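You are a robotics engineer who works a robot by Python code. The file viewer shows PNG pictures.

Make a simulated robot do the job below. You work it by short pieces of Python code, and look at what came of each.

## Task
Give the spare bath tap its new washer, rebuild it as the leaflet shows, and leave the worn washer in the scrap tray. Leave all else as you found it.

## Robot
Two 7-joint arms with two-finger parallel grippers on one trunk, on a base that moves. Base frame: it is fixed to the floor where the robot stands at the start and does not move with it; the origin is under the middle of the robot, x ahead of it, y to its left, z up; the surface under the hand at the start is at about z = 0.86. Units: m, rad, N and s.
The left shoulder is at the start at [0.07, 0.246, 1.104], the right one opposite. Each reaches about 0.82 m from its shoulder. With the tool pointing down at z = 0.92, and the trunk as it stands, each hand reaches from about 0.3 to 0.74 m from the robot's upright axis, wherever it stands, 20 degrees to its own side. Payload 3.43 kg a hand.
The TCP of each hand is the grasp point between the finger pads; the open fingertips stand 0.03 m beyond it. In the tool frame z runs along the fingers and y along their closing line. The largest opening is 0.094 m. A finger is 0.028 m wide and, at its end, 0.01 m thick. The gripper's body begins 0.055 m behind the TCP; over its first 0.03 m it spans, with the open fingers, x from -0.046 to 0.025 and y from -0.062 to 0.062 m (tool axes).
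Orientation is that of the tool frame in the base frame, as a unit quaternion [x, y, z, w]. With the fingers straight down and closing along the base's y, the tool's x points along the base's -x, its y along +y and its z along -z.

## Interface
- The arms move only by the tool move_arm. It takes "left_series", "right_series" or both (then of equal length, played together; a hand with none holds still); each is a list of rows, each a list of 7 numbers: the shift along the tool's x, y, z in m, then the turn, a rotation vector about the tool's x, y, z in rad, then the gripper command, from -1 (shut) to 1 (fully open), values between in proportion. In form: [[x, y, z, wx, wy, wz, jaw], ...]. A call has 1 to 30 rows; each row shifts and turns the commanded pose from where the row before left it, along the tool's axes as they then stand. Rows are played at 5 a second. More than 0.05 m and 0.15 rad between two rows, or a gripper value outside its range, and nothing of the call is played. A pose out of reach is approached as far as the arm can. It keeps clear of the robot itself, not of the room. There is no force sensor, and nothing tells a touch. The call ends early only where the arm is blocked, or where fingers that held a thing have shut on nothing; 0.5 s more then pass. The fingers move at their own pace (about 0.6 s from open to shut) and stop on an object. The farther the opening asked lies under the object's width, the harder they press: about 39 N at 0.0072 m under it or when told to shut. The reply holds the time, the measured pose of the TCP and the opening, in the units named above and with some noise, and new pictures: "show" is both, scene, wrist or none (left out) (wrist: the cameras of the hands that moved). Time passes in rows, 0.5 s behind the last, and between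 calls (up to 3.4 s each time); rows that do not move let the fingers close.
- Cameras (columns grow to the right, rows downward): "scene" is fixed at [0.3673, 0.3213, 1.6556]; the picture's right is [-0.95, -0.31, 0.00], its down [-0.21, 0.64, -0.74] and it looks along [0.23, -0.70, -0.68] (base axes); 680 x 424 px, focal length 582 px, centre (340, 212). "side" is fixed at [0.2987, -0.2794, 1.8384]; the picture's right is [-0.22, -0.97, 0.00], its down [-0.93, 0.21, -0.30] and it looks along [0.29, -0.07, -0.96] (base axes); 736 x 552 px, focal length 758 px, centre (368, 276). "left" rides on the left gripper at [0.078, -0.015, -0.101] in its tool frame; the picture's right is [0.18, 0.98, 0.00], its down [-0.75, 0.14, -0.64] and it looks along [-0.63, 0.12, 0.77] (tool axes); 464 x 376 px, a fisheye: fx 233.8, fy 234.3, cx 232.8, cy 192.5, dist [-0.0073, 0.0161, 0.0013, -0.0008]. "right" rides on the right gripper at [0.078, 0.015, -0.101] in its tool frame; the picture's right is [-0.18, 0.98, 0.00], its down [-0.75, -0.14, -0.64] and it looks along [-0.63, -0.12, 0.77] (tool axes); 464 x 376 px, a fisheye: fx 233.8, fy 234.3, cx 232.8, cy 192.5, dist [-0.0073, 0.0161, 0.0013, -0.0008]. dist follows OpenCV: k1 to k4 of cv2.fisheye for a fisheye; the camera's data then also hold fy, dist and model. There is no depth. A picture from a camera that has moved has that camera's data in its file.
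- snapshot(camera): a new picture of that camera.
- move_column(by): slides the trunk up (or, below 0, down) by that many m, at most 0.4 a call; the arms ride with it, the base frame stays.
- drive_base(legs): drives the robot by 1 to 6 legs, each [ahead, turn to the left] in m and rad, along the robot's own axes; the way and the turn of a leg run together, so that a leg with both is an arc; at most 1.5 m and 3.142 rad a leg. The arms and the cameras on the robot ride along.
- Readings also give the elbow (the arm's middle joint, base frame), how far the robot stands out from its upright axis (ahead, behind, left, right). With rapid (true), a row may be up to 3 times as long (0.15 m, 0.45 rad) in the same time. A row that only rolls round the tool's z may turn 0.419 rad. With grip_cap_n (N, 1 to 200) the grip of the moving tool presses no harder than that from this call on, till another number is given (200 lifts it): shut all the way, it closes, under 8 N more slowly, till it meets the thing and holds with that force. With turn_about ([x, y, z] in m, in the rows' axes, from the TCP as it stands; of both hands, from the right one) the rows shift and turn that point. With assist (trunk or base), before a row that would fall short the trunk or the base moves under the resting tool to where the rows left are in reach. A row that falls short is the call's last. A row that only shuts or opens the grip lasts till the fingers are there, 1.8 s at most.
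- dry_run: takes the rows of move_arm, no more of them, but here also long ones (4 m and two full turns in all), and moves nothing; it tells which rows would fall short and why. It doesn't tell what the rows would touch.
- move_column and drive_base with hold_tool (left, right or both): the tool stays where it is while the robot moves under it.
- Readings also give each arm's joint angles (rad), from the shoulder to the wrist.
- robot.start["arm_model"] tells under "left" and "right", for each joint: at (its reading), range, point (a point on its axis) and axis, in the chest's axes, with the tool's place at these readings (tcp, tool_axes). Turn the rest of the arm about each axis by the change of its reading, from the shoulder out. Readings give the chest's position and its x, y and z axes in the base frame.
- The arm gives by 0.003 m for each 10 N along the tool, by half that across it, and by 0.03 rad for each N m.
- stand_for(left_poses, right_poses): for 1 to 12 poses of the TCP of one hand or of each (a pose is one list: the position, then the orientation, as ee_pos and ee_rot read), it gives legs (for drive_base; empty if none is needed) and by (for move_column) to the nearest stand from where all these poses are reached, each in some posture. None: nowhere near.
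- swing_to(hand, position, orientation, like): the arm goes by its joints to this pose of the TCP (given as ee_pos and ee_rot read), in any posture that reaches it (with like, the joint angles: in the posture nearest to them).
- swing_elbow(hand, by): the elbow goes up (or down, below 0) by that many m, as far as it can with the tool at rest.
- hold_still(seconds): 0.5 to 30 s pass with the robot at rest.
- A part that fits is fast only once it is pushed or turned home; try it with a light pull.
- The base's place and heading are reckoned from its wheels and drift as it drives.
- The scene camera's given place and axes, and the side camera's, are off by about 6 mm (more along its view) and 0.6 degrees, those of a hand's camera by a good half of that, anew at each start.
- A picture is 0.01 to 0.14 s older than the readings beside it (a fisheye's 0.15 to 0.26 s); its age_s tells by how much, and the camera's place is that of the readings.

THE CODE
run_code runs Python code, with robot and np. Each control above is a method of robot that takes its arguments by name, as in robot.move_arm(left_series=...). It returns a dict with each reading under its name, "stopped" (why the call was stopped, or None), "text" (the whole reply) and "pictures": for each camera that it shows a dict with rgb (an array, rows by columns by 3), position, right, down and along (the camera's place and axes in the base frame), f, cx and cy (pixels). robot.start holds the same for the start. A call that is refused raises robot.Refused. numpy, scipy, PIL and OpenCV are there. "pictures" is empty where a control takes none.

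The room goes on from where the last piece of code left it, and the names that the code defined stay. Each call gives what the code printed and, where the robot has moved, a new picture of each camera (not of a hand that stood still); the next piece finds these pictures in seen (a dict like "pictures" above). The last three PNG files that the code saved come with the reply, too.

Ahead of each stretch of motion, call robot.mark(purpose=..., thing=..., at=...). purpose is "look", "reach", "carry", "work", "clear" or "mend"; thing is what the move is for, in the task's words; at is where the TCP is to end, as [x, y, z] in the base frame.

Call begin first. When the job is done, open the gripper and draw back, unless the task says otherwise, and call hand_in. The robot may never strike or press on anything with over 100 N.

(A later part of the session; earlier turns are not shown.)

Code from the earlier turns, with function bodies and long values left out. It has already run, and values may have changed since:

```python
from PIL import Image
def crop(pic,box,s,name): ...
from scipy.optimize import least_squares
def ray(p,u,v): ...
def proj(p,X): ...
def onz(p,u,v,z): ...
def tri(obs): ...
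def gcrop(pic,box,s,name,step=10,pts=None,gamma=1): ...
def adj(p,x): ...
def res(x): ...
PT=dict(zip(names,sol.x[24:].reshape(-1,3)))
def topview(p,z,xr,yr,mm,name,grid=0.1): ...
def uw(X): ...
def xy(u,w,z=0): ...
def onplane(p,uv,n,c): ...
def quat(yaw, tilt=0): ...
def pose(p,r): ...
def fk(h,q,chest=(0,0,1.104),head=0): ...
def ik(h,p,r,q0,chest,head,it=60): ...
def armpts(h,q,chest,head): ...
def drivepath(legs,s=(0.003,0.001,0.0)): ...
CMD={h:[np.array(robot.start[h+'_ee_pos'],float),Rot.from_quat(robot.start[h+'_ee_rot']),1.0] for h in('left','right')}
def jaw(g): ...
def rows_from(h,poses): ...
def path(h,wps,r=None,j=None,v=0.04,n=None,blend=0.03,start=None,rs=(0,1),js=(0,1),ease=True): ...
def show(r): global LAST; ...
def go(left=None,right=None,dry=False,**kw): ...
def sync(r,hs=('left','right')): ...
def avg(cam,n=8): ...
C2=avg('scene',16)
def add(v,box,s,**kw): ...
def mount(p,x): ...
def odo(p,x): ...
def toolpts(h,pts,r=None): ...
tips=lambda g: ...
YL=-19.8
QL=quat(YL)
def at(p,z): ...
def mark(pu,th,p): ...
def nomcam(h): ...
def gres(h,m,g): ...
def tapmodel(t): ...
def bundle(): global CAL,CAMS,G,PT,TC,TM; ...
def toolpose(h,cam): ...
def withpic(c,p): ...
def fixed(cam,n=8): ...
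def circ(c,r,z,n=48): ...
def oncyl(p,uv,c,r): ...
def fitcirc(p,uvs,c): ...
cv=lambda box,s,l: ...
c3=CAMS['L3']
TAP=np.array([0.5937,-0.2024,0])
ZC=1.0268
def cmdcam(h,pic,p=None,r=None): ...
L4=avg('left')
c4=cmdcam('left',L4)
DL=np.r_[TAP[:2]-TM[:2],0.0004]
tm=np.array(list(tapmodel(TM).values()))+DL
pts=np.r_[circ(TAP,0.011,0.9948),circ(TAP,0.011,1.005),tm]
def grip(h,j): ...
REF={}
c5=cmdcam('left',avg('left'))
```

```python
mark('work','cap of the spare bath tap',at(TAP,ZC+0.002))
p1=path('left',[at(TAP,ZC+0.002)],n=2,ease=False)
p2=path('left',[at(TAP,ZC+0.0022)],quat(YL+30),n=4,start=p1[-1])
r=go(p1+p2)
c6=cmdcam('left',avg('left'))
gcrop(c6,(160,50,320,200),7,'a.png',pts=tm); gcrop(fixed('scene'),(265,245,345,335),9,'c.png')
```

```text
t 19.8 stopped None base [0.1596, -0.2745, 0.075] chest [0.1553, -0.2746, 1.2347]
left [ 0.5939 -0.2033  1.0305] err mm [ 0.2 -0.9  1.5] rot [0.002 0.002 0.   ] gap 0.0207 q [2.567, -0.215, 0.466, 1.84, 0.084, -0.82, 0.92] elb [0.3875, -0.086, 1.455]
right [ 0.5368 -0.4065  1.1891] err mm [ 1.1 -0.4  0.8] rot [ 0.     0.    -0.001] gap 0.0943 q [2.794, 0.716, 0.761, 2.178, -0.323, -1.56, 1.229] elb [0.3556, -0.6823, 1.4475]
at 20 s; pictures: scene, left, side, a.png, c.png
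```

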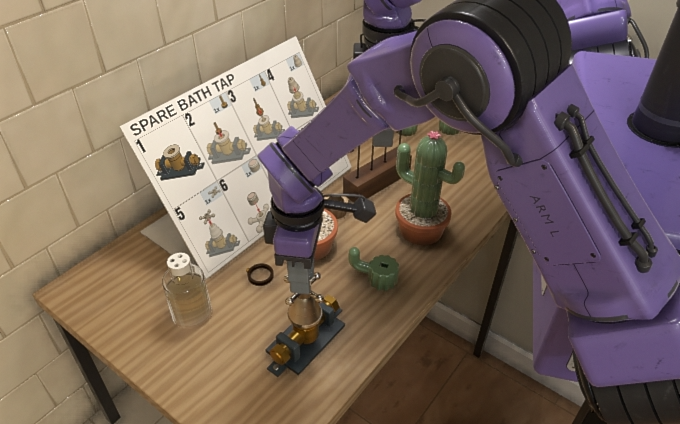

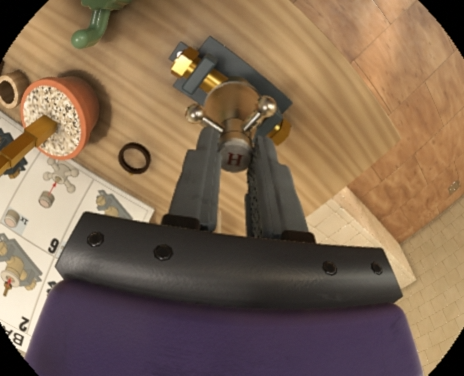

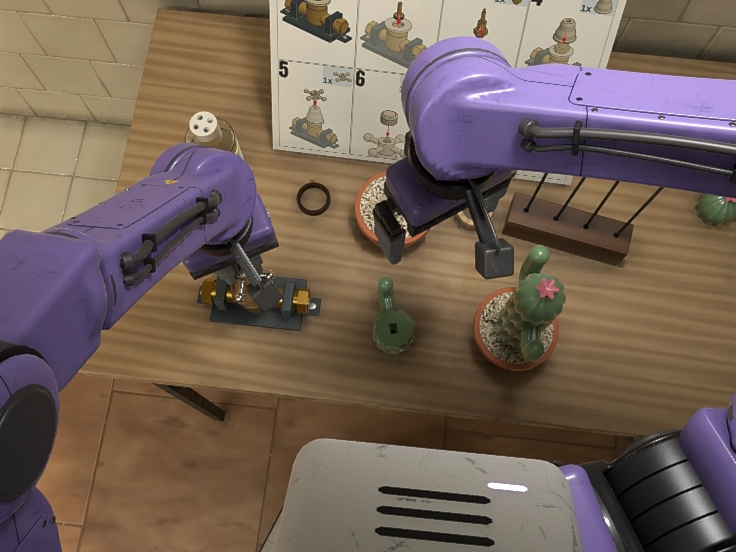

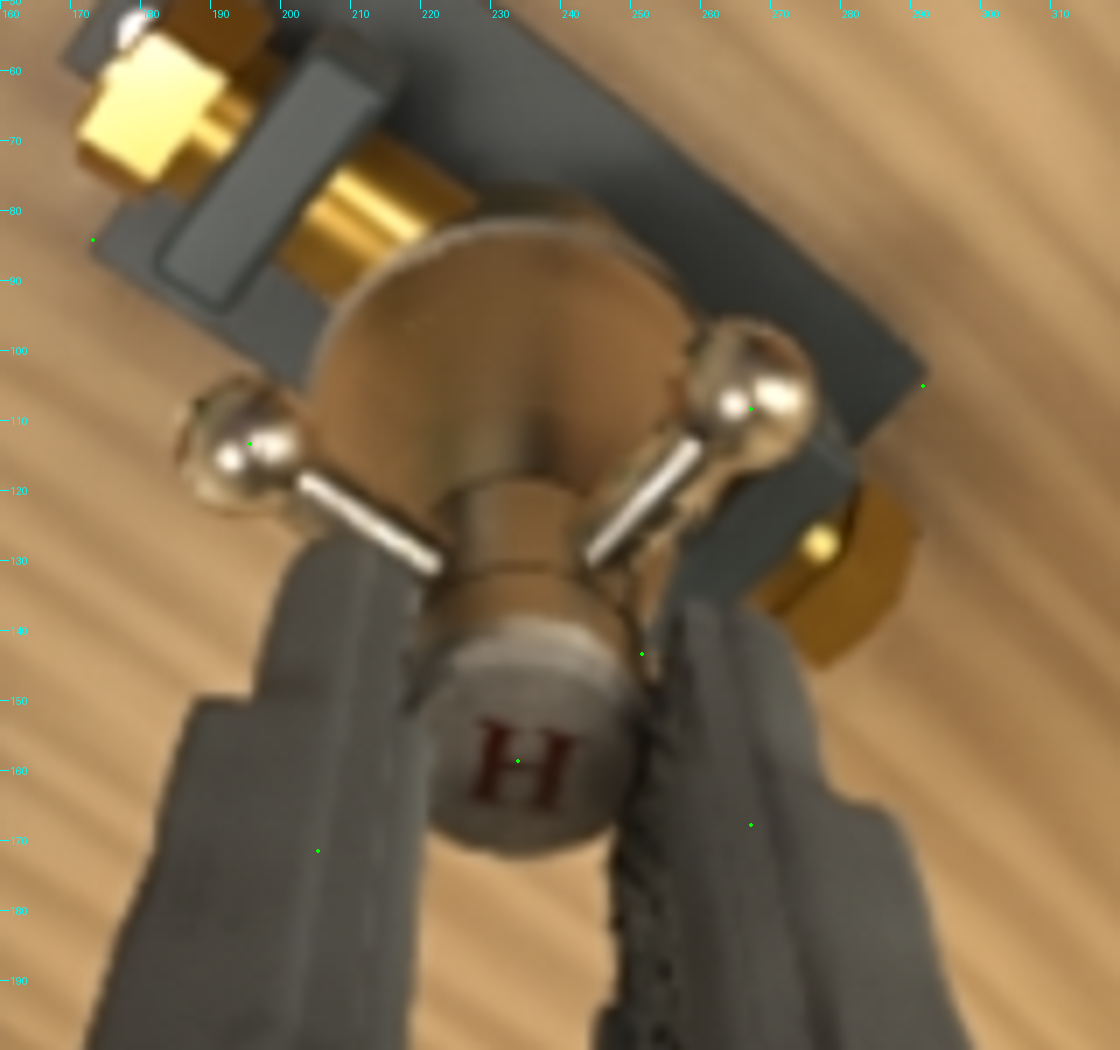

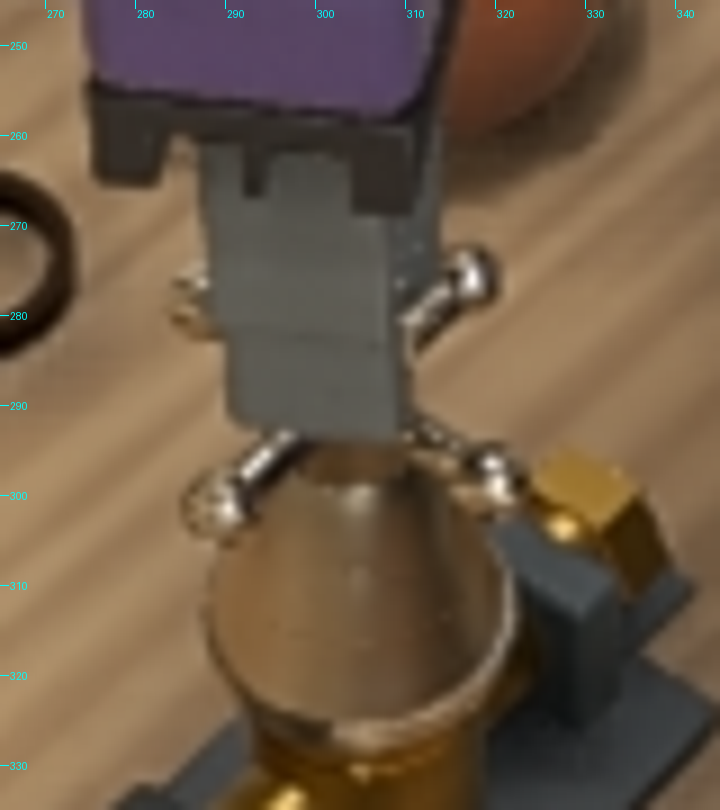

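```python
mark('work','cap of the spare bath tap',at(TAP,ZC+0.005))
r=go(path('left',[at(TAP,ZC+0.005)],quat(YL+70),n=6),grip_cap_n=40)
c7=cmdcam('left',avg('left'))
gcrop(c7,(160,50,320,200),7,'a.png',pts=tm); gcrop(fixed('scene'),(265,245,345,335),9,'b.png'); gcrop(c4,(0,0,464,260),3,'c.png',step=20)
```

```text
t 21.4 stopped None base [0.1596, -0.2745, 0.075] chest [0.1554, -0.2746, 1.2344]
left [ 0.5925 -0.2009  1.0295] err mm [-1.2  1.5 -2.3] rot [0.003 0.004 0.002] gap 0.0204 q [2.578, -0.232, 0.454, 1.841, 0.12, -0.819, 1.59] elb [0.3832, -0.0884, 1.4561]
right [ 0.537  -0.4064  1.1893] err mm [ 1.3 -0.3  1. ] rot [ 0.     0.    -0.001] gap 0.0943 q [2.794, 0.716, 0.761, 2.176, -0.321, -1.56, 1.229] elb [0.3556, -0.6823, 1.4475]
at 21 s; pictures: scene, left, side, a.png, b.png, c.png
```

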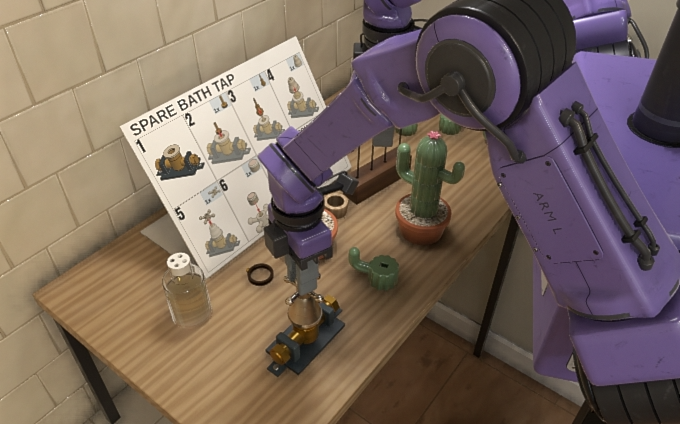

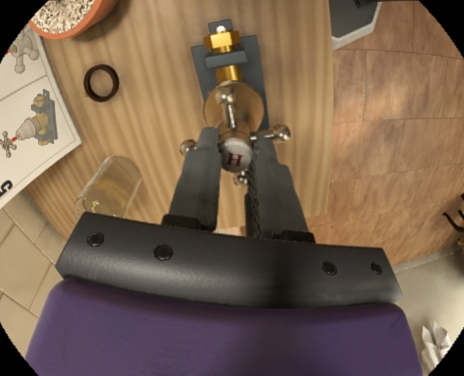

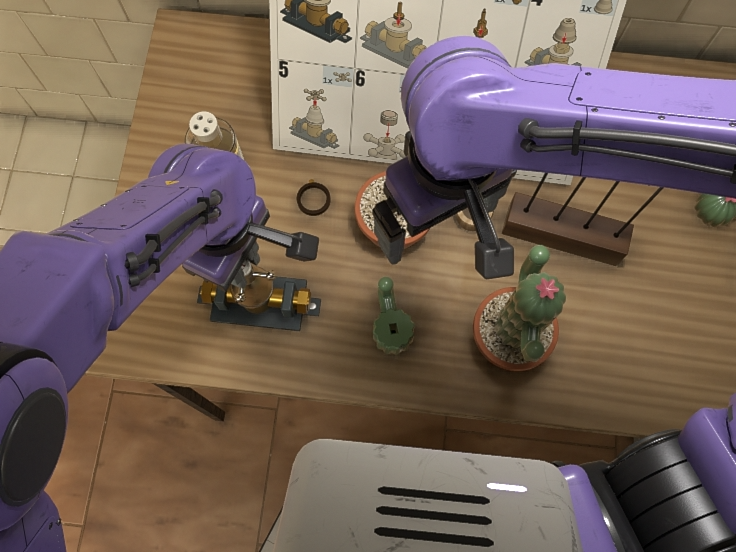

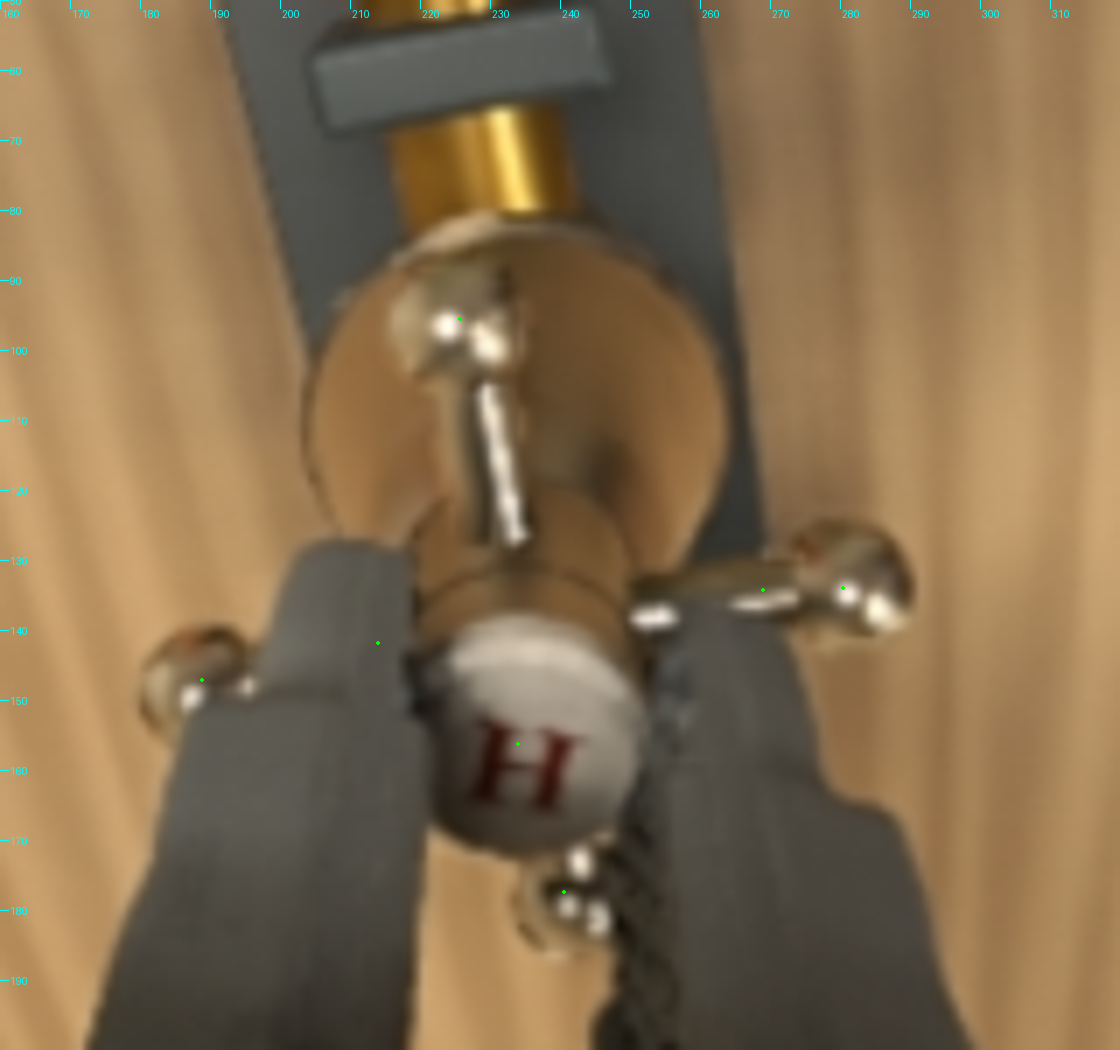

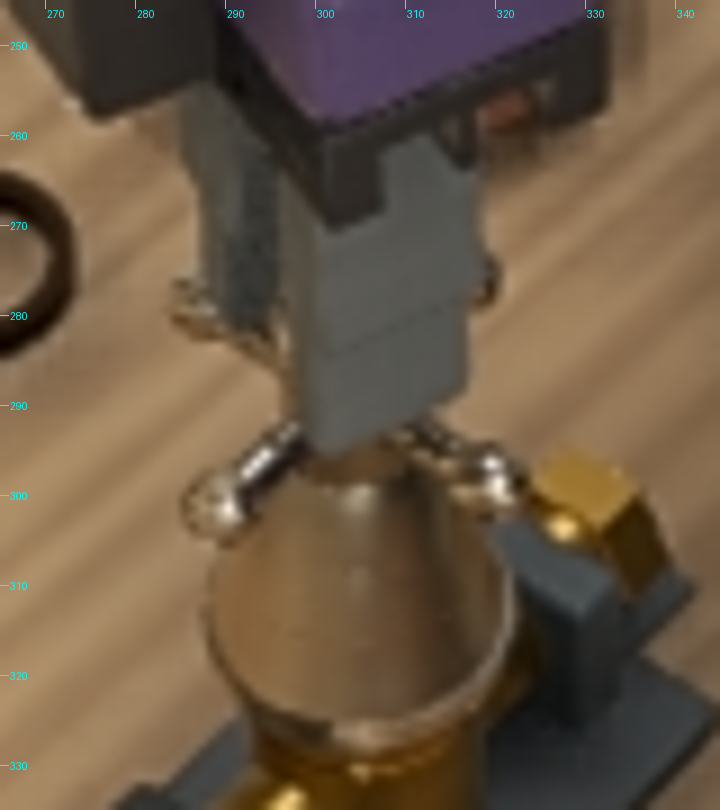

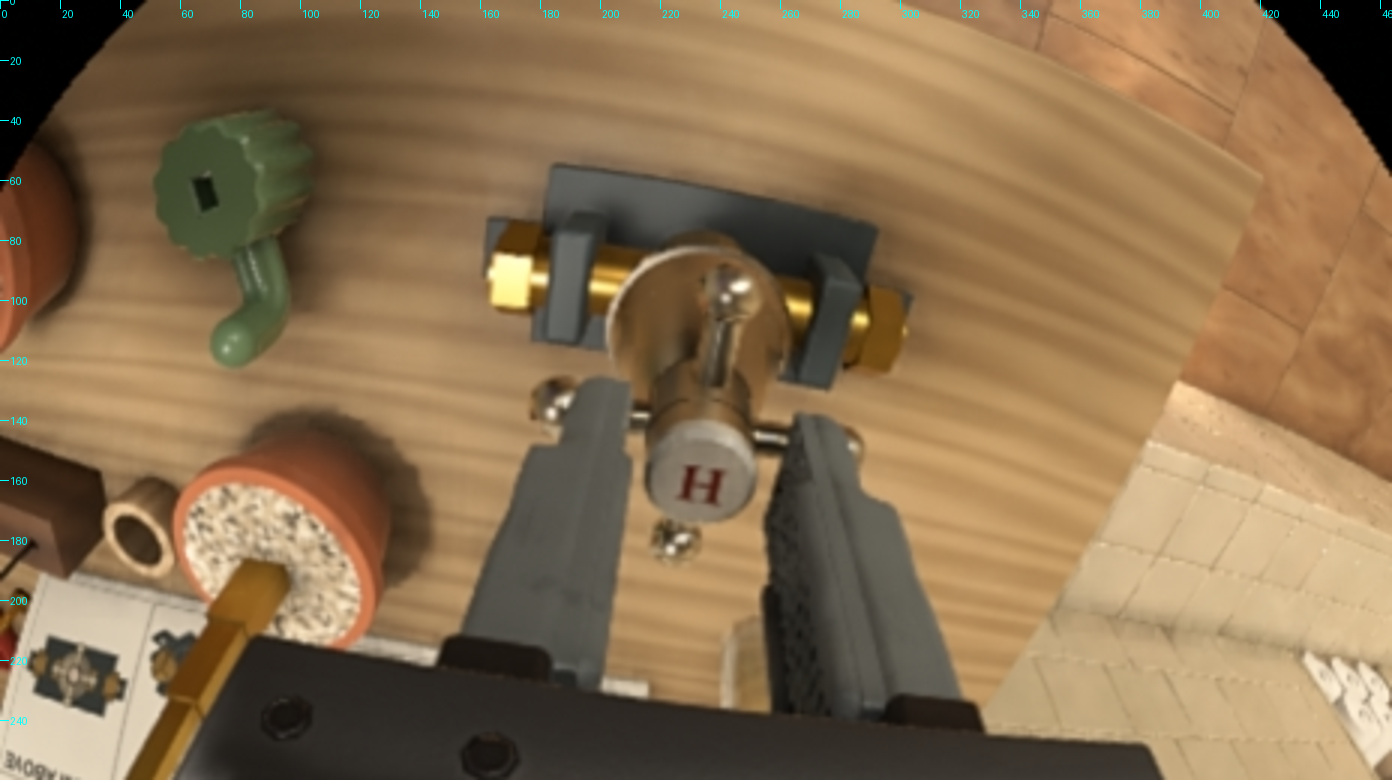

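```python
r=go(path('left',[at(TAP,ZC+0.0058)],quat(YL+110),n=6))
c8=cmdcam('left',avg('left'))
gcrop(c8,(160,50,320,200),7,'a.png',pts=tm); gcrop(fixed('scene'),(265,245,345,335),9,'b.png')
```

```text
t 23.3 stopped None base [0.1596, -0.2745, 0.075] chest [0.1556, -0.2745, 1.2352]
left [ 0.5916 -0.2011  1.0288] err mm [-2.1  1.3 -3.8] rot [ 0.003  0.006 -0.001] gap 0.0204 q [2.567, -0.211, 0.468, 1.845, 0.077, -0.82, 2.321] elb [0.3846, -0.0843, 1.4547]
right [ 0.5371 -0.4064  1.1891] err mm [ 1.4 -0.3  0.8] rot [ 0.     0.    -0.001] gap 0.0943 q [2.794, 0.716, 0.761, 2.178, -0.325, -1.559, 1.229] elb [0.3556, -0.6823, 1.4475]
at 23 s; pictures: scene, left, side, a.png, b.png
```

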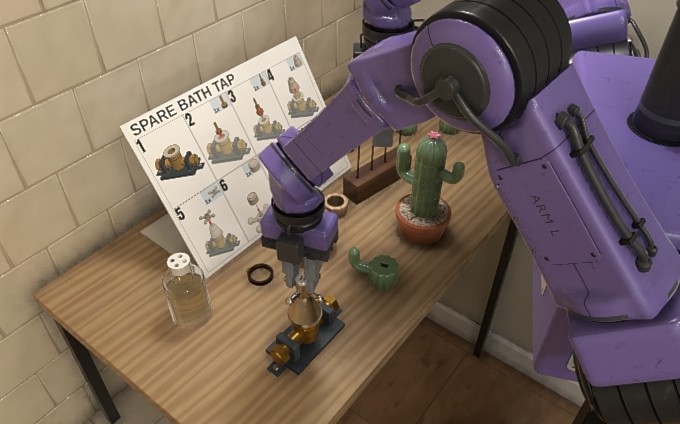

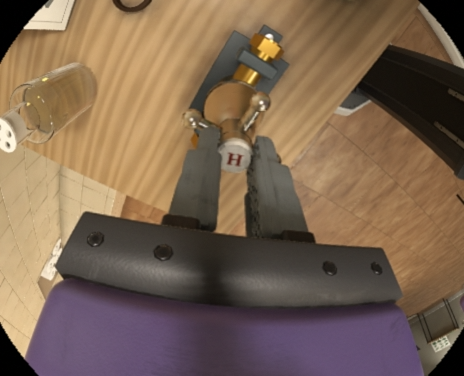

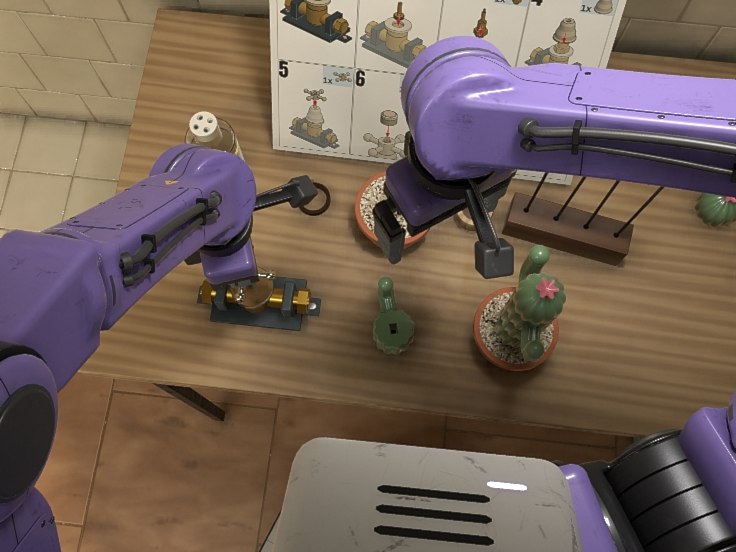

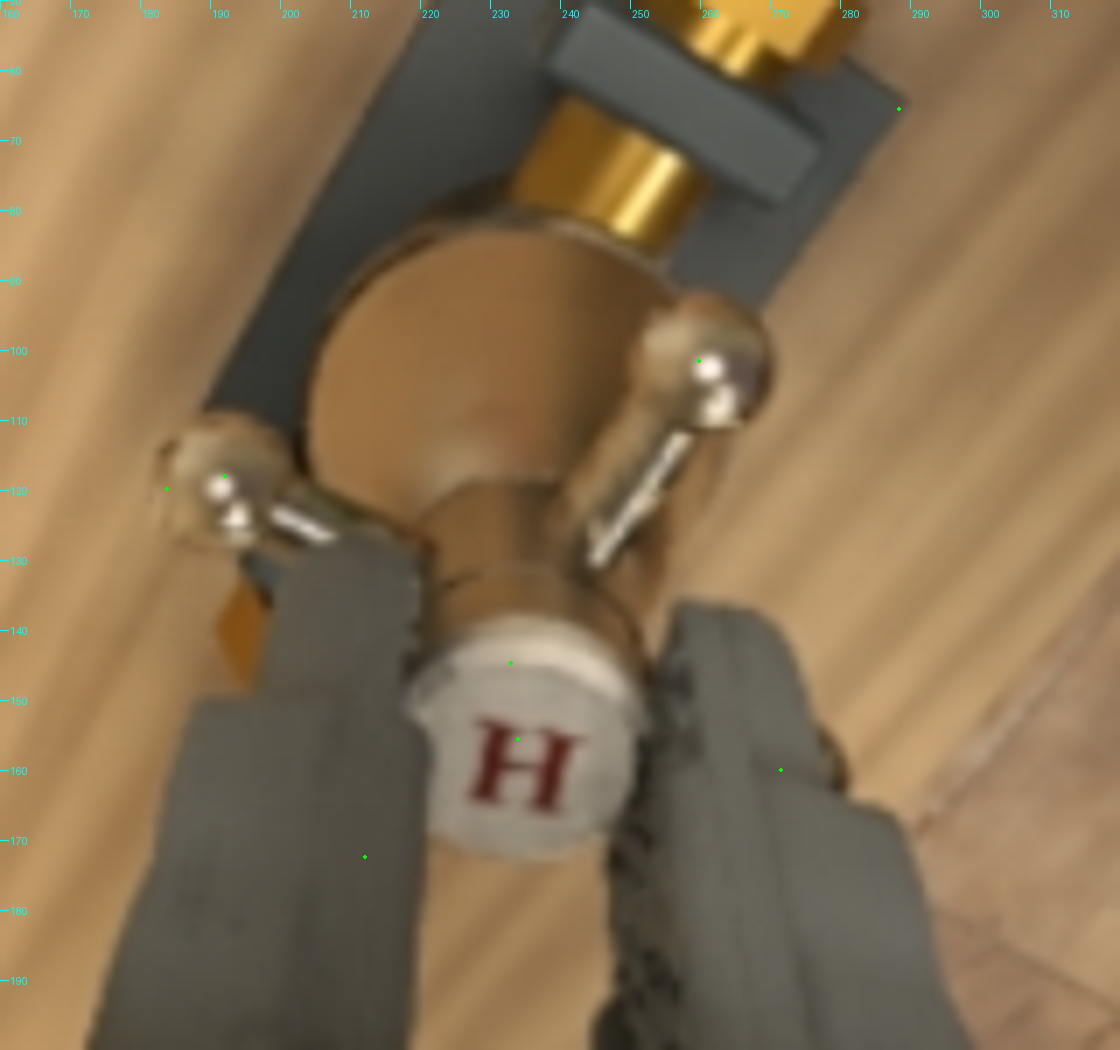

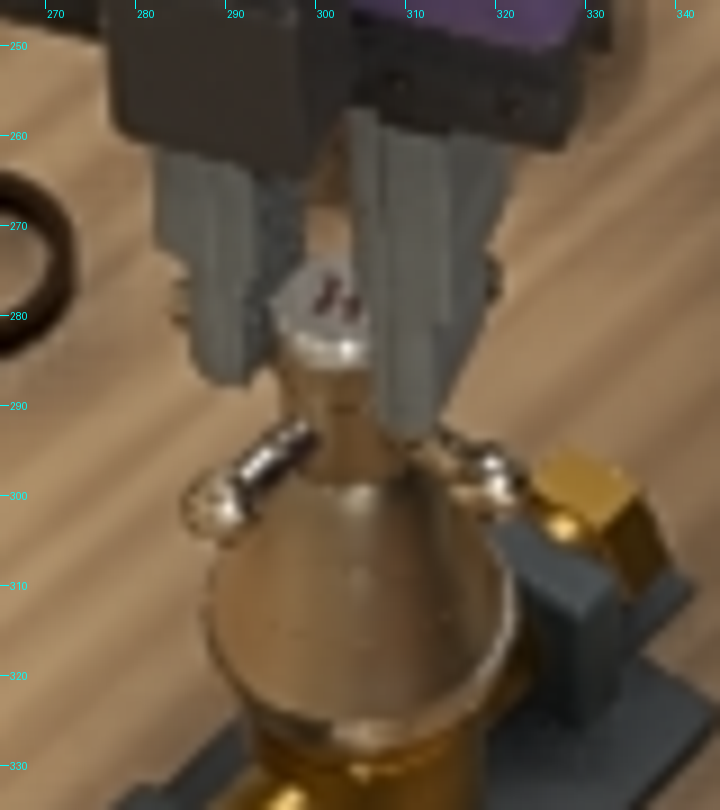

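```python
Cn=fixed('scene',24)
np.set_printoptions(linewidth=200)
for x in (300,301,302,303,304):
    print(x,C2['rgb'][282:301,x,2]); print('   ',Cn['rgb'][282:301,x,2])
for n,c in [('0',REF['cap']),('0up',c5),('30',c6),('70',c7),('110',c8)]:
    print(n,c['rgb'][114:143,226:229].mean((1,2)).round().astype(int))
for n,c in [('0',REF['cap']),('0up',c5),('30',c6),('70',c7),('110',c8)]:
    print(n,c['rgb'][114:143,233:237].mean((1,2)).round().astype(int))
def strip(cs,box,s,name,gamma=1):
    ims=[Image.fromarray((255*(c['rgb']/255.)**gamma).astype(np.uint8)).crop(box).resize(((box[2]-box[0])*s,(box[3]-box[1])*s),Image.BICUBIC) for c in cs]
    Image.fromarray(np.hstack([np.array(i) for i in ims])).save(name)
strip([REF['cap'],c6,c7,c8],(212,105,256,178),9,'a.png',0.7); strip([C2,Cn],(288,268,318,304),20,'b.png')
```

```text
300 [214 198 163 130  75  67  68  71  77  75  75  50  44  61  62  54  50  64  64]
    [116 155 127 112  63  55  59  69  70  67  67  42  37  53  52  42  41  67  65]
301 [215 207 186 134  85  68  67  66  59  68  70  69  67  63  59  55  58  73  67]
    [101 141 129 118  62  51  52  54  47  55  57  55  53  49  44  40  43  77  69]
302 [217 216 205 136  81  60  59  59  47  58  58  58  57  55  54  53  54  62  76]
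    [106 151 137 118  65  43  42  42  28  40  41  42  41  39  37  36  37  63  78]
303 [221 242 233 143  77  56  56  55  44  54  54  53  52  52  52  52  54  77  99]
    [130 222 183 121  54  41  43  42  28  40  40  39  38  38  39  37  41  77 102]
304 [218 233 212 138  71  53  53  52  44  52  52  51  51  50  50  49  59 110 122]
    [114 167 147 105  52  45  46  45  35  45  45  44  43  42  42  40  53 114 123]
0 [ 63  64  64  65  65  61  57  63  67  67  69  70  71  72  73  74  76  76  70  57  68  76  78  77  75  76  89 101 105]
0up [ 62  64  65  66  64  59  56  61  64  65  66  67  68  69  71  72  73  69  62  63  73  75  75  73  74  82  95 101 102]
30 [ 87  88  89  86  76  67  72  75  76  76  77  76  74  72  72  72  70  62  54  62  64  64  64  64  66  69  71  85 103]
70 [ 71  73  74  77  80  82  82  81  78  74  71  69  66  70  88  93  92  82  74  88  93  91  89  87  96 121 130 141 157]
110 [122 125 127 122 104  85  82  85  86  87  88  89  90  90  91  91  90  83  77  86  89  88  86  85  89 104 108 121 141]
0 [ 85  88  89  89  87  85  83  81  78  75  73  71  68  65  68  76  80  75  72  81  88  90  93  95  98 114 144 156 151]
0up [ 75  76  78  80  81  81  80  78  75  72  70  68  65  65  68  70  70  66  68  82  88  92  95  97 111 142 146 139 135]
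30 [ 61  60  58  52  64  84  85  84  85  86  88  89  90  90  92  91  75  74  93  95  93  93  94 105 126 134 134 131 129]
70 [ 80  82  83  83  83  87  96 106 105 100 100 118 129  88  59  56  54  57  65  67  71  73  76  99 137 151 161 181 195]
110 [ 93  93  92  92  81  65  63  65  66  67  68  69  70  71  73  74  83  86  82  83  84  85  86 105 137 148 156 174 186]
at 23 s; pictures: a.png, b.png
```

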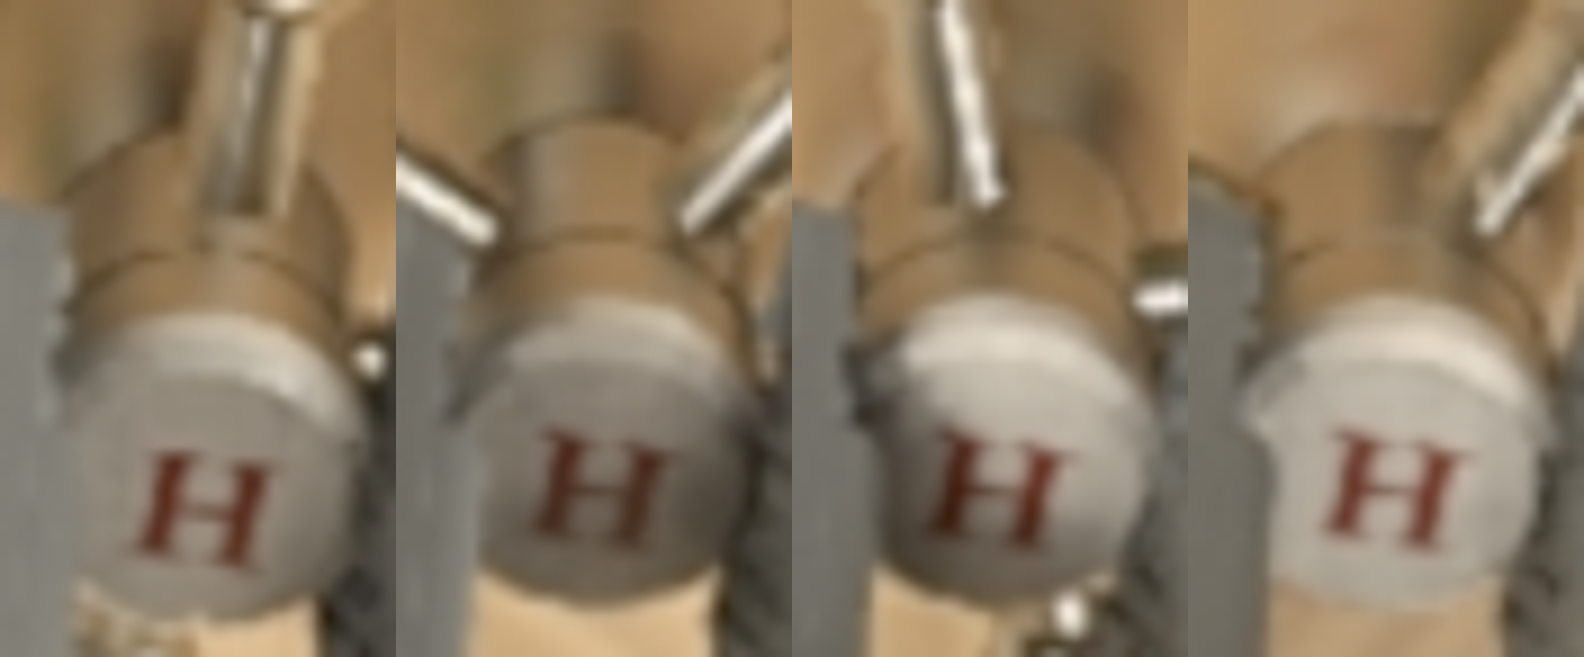

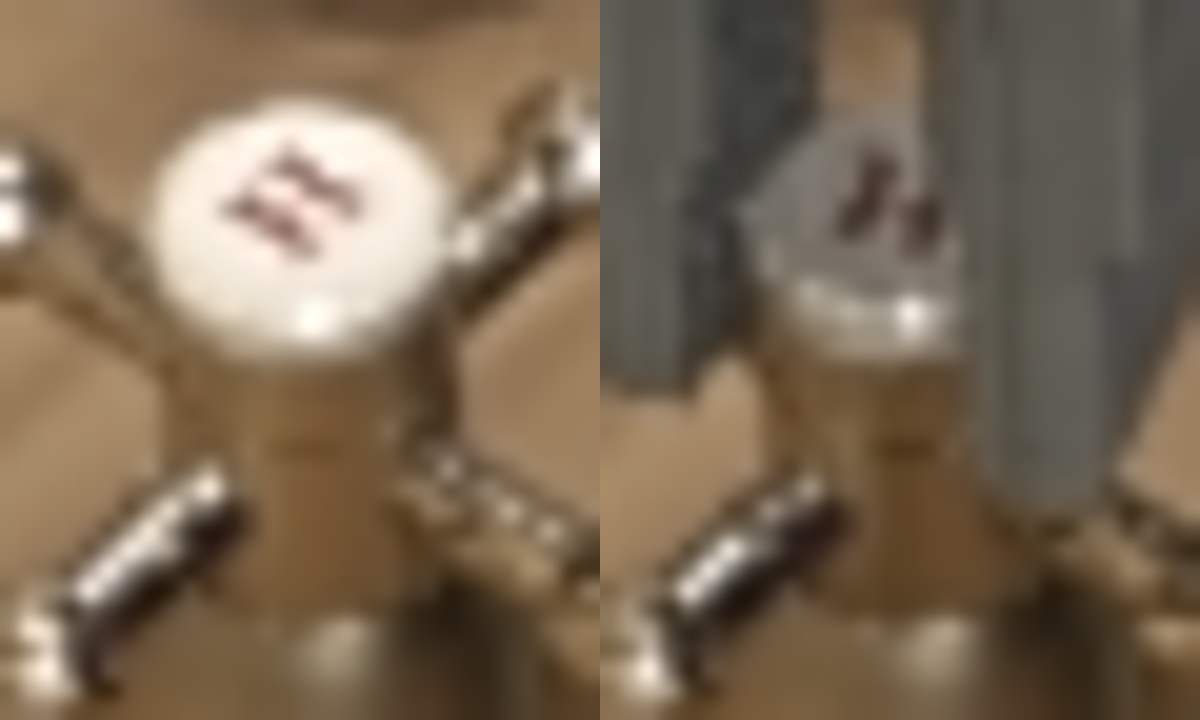

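```python
def roll(h,y0,y1,p=None,j=None,step=23):
    n=int(np.ceil(abs(y1-y0)/step)); p=CMD[h][0] if p is None else p; j=CMD[h][2] if j is None else j
    return [[np.array(p,float),quat(YL+y),j] for y in np.linspace(y0,y1,n+1)[1:]]
go(roll('left',110,140)+roll('left',140,-190),dry=True)
go(roll('left',110,-180),dry=True)
```

```text
17 rows: every row is in reach
13 rows: every row is in reach
at 23 s; pictures: scene, side
```

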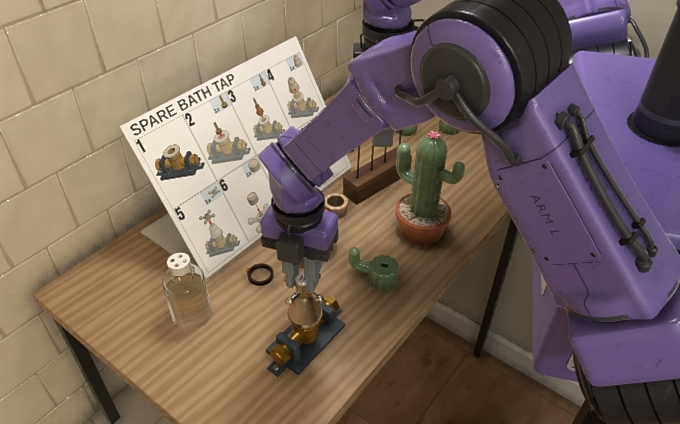

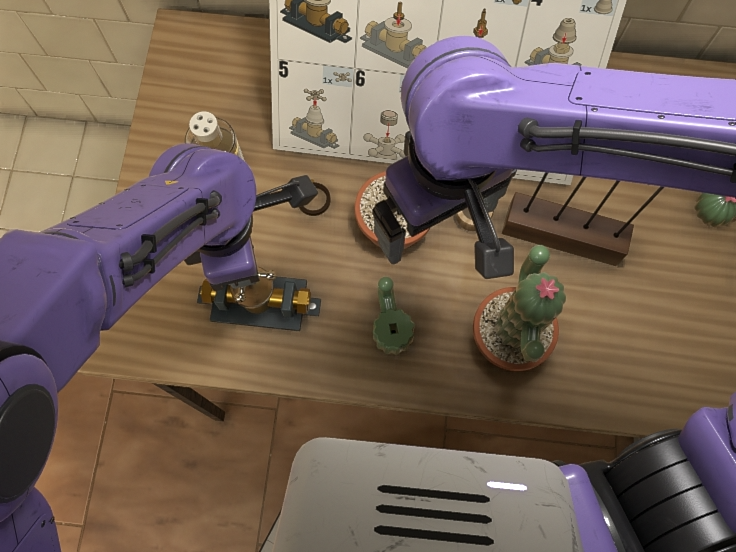

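```python
mark('work','cap of the spare bath tap',at(TAP,ZC+0.003))
r=go([[at(TAP,ZC+0.0025),quat(YL+110),-1],[at(TAP,ZC+0.0025),quat(YL+110),jaw(0.033)]]+roll('left',110,-160,at(TAP,ZC+0.0003),jaw(0.033)))
c9=cmdcam('left',avg('left'))
r=go(grip('left',-1),grip_cap_n=35)
c10=cmdcam('left',avg('left'))
ps=roll('left',-160,0,step=18)
for i,p in enumerate(ps): p[0]=at(TAP,ZC+0.0003+0.003*min(1,(i+1)/4))
r=go(ps)
c11=cmdcam('left',avg('left'))
gcrop(c11,(160,50,320,200),7,'a.png',pts=tm); strip([REF['cap'],c9,c10,c11],(212,105,256,178),9,'b.png',0.7)
```

```text
Traceback (most recent call last):
  File "code27", line 2, in <module>
    r=go([[at(TAP,ZC+0.0025),quat(YL+110),-1],[at(TAP,ZC+0.0025),quat(YL+110),jaw(0.033)]]+roll('left',110,-160,at(TAP,ZC+0.0003),jaw(0.033)))
  File "code9", line 58, in go
    r=robot.move_arm(**a,**kw)
Refused: row 3 steps farther than a row can; nothing moved
at 23 s; pictures: scene, side
```

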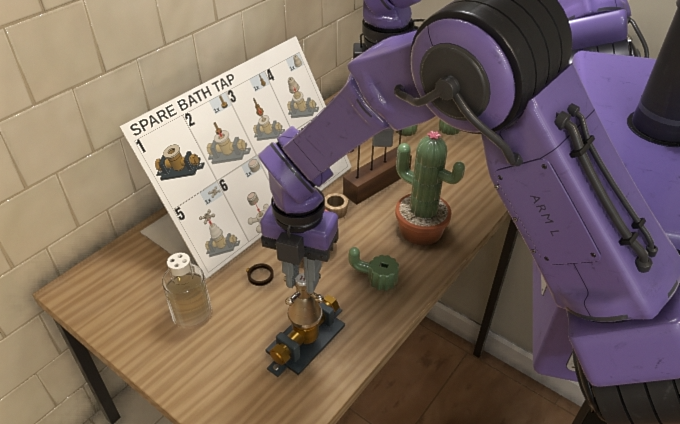

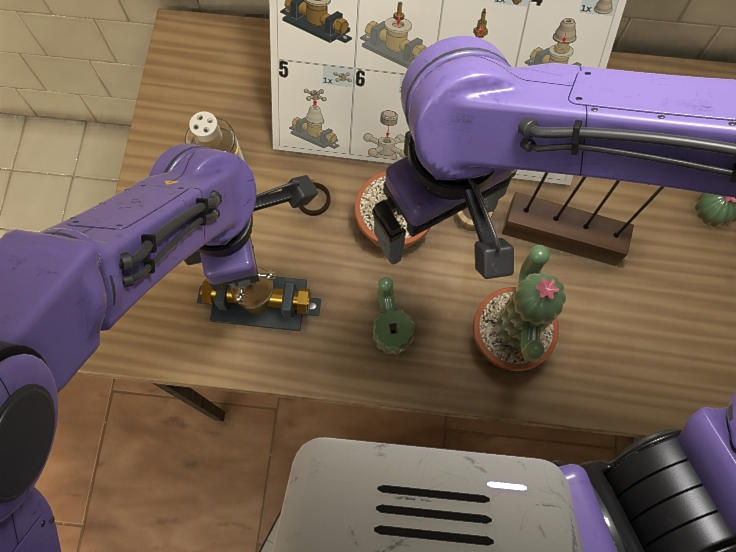

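```python
def rows_from(h,poses):
    p,r,j=CMD[h]; rows=[]
    for P_,R_,J_ in poses:
        v=np.r_[r.inv().apply(P_-p),(r.inv()*R_).as_rotvec()]; v[np.abs(v)<1e-7]=0
        rows.append([*map(float,v),float(J_)]); p,r=P_,R_
    return rows
J33=jaw(0.033)
r=go([[at(TAP,ZC+0.0025),quat(YL+110),-1],[at(TAP,ZC+0.0025),quat(YL+110),J33],[at(TAP,ZC+0.0003),quat(YL+102),J33]]+roll('left',102,-160,at(TAP,ZC+0.0003),J33))
c9=cmdcam('left',avg('left'))
gcrop(c9,(160,50,320,200),7,'a.png',pts=np.r_[tm,circ(TAP,0.011,1.005)])
```

```text
t 26.9 stopped None base [0.1596, -0.2745, 0.075] chest [0.1554, -0.2747, 1.2345]
left [ 0.5956 -0.2023  1.028 ] err mm [1.9 0.1 0.9] rot [ 0.004  0.    -0.003] gap 0.0333 q [1.857, 0.445, 1.229, 1.838, -0.916, -1.552, -1.442] elb [0.4611, 0.0953, 1.3047]
right [ 0.537  -0.4065  1.1892] err mm [ 1.3 -0.4  0.9] rot [ 0.002  0.    -0.001] gap 0.0943 q [2.794, 0.716, 0.761, 2.176, -0.321, -1.56, 1.229] elb [0.3556, -0.6823, 1.4475]
at 27 s; pictures: scene, left, side, a.png
```

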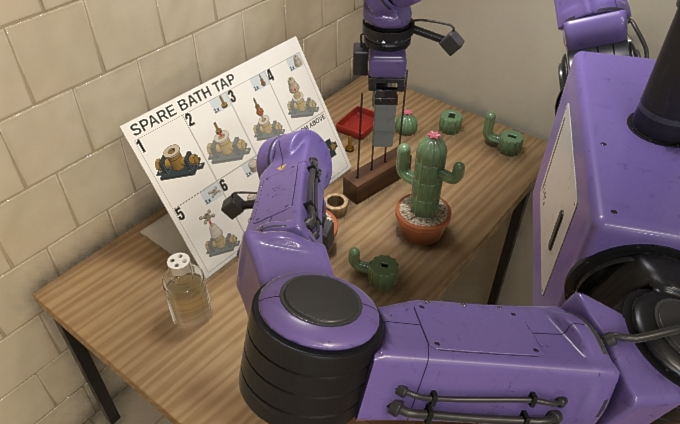

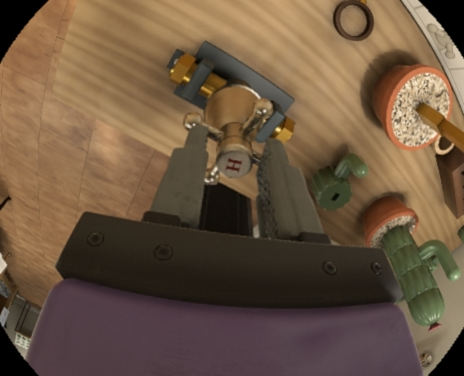

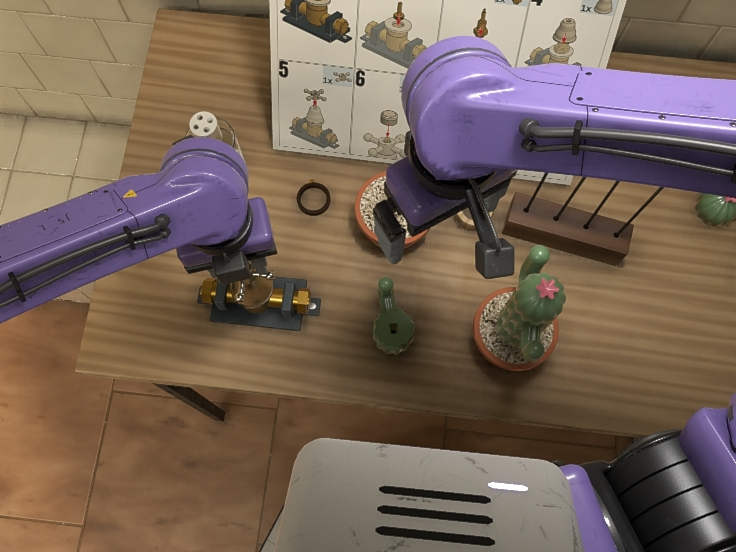

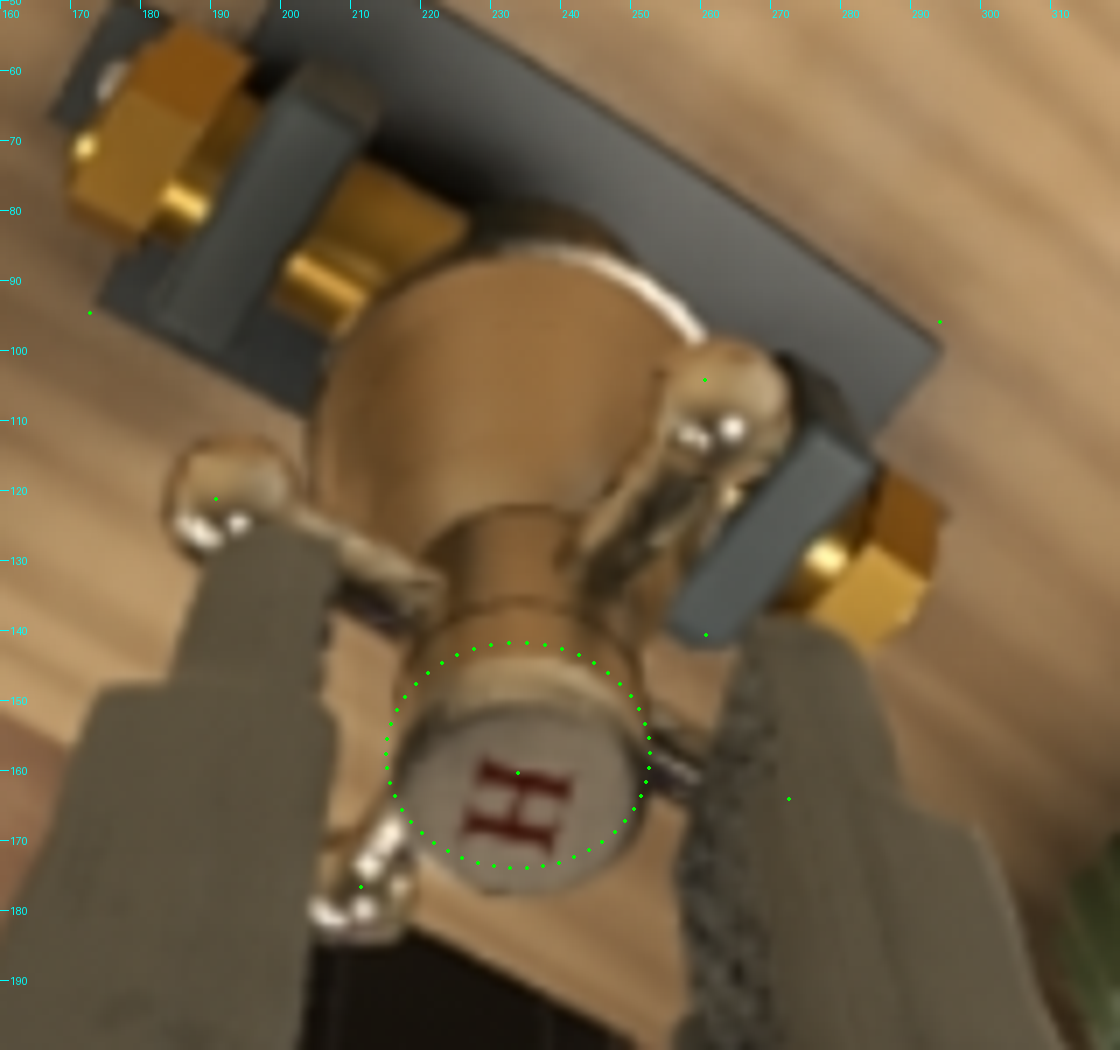

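```python
c9=cmdcam('left',avg('left')); p=robot.snapshot(camera='left'); print({k:v for k,v in p.items() if k!='pictures'})
gcrop(c9,(160,30,320,200),7,'a.png',pts=np.r_[tm,circ(TAP,0.011,1.005)])
```

```text
{'stopped': None, 'text': 'taken', 'taken': ''}
at 27 s; pictures: a.png
```

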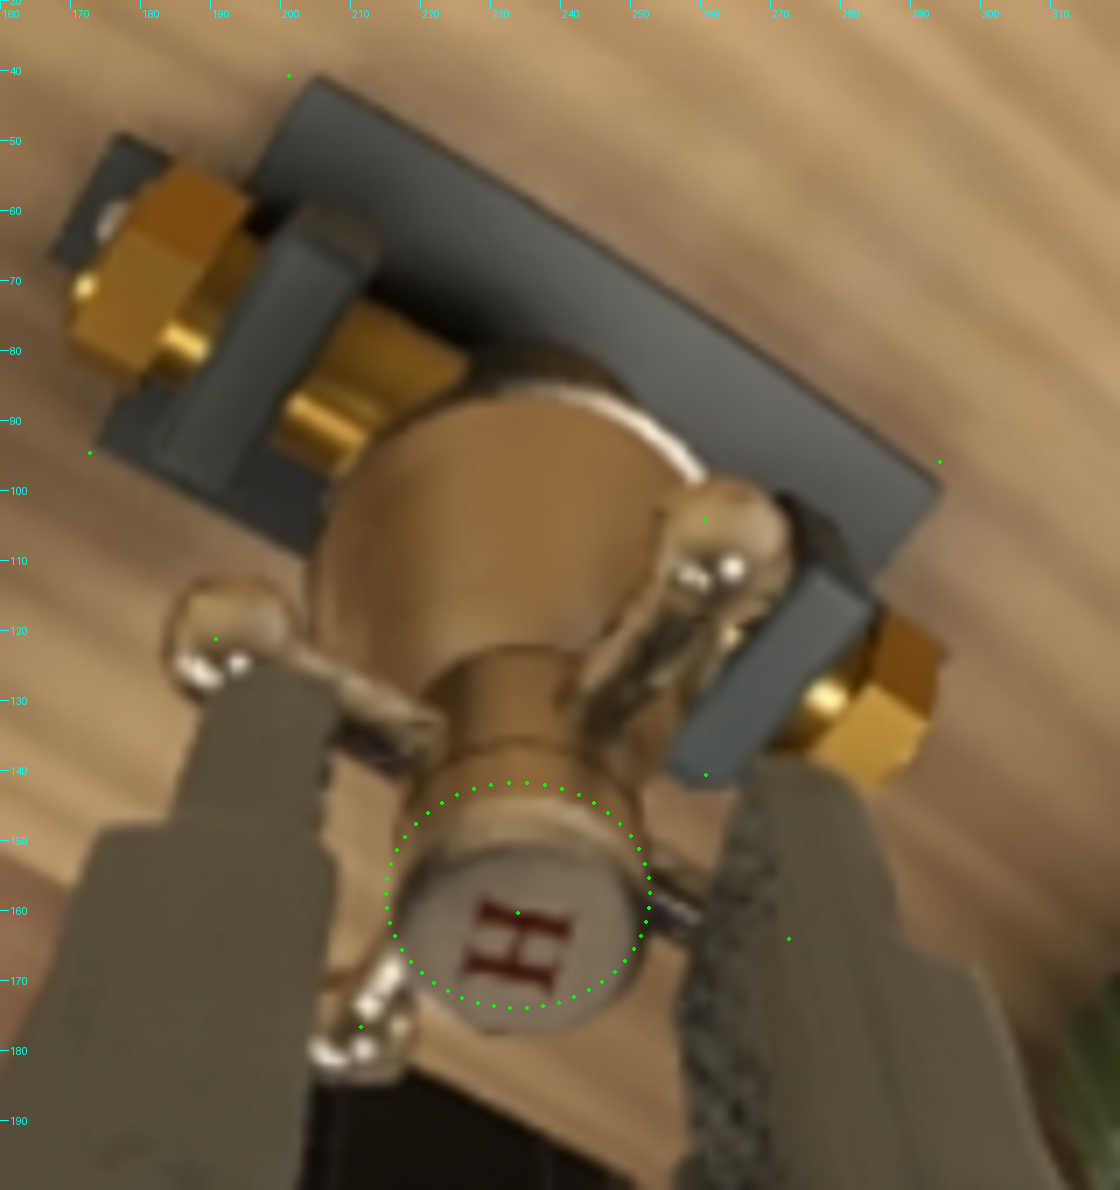

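```python
show(robot.hold_still(seconds=0.5))
c9=cmdcam('left',avg('left'))
gcrop(c9,(160,30,320,200),7,'a.png',pts=np.r_[tm,circ(TAP,0.011,1.005)]); strip([c4,c8,c9],(212,105,256,182),10,'b.png',0.7)
```

```text
t 27.4 stopped None base [0.1596, -0.2745, 0.075] chest [0.1554, -0.2747, 1.2345]
left [ 0.5952 -0.2023  1.0278] err mm [1.5 0.1 0.7] rot [ 0.004  0.    -0.001] gap 0.0333 q [1.857, 0.447, 1.227, 1.84, -0.918, -1.55, -1.438] elb [0.4611, 0.0953, 1.3047]
right [ 0.5369 -0.4066  1.1892] err mm [ 1.2 -0.5  0.9] rot [ 0.002  0.    -0.001] gap 0.0943 q [2.794, 0.716, 0.761, 2.176, -0.321, -1.56, 1.229] elb [0.3556, -0.6823, 1.4475]
at 27 s; pictures: scene, side, a.png, b.png
```

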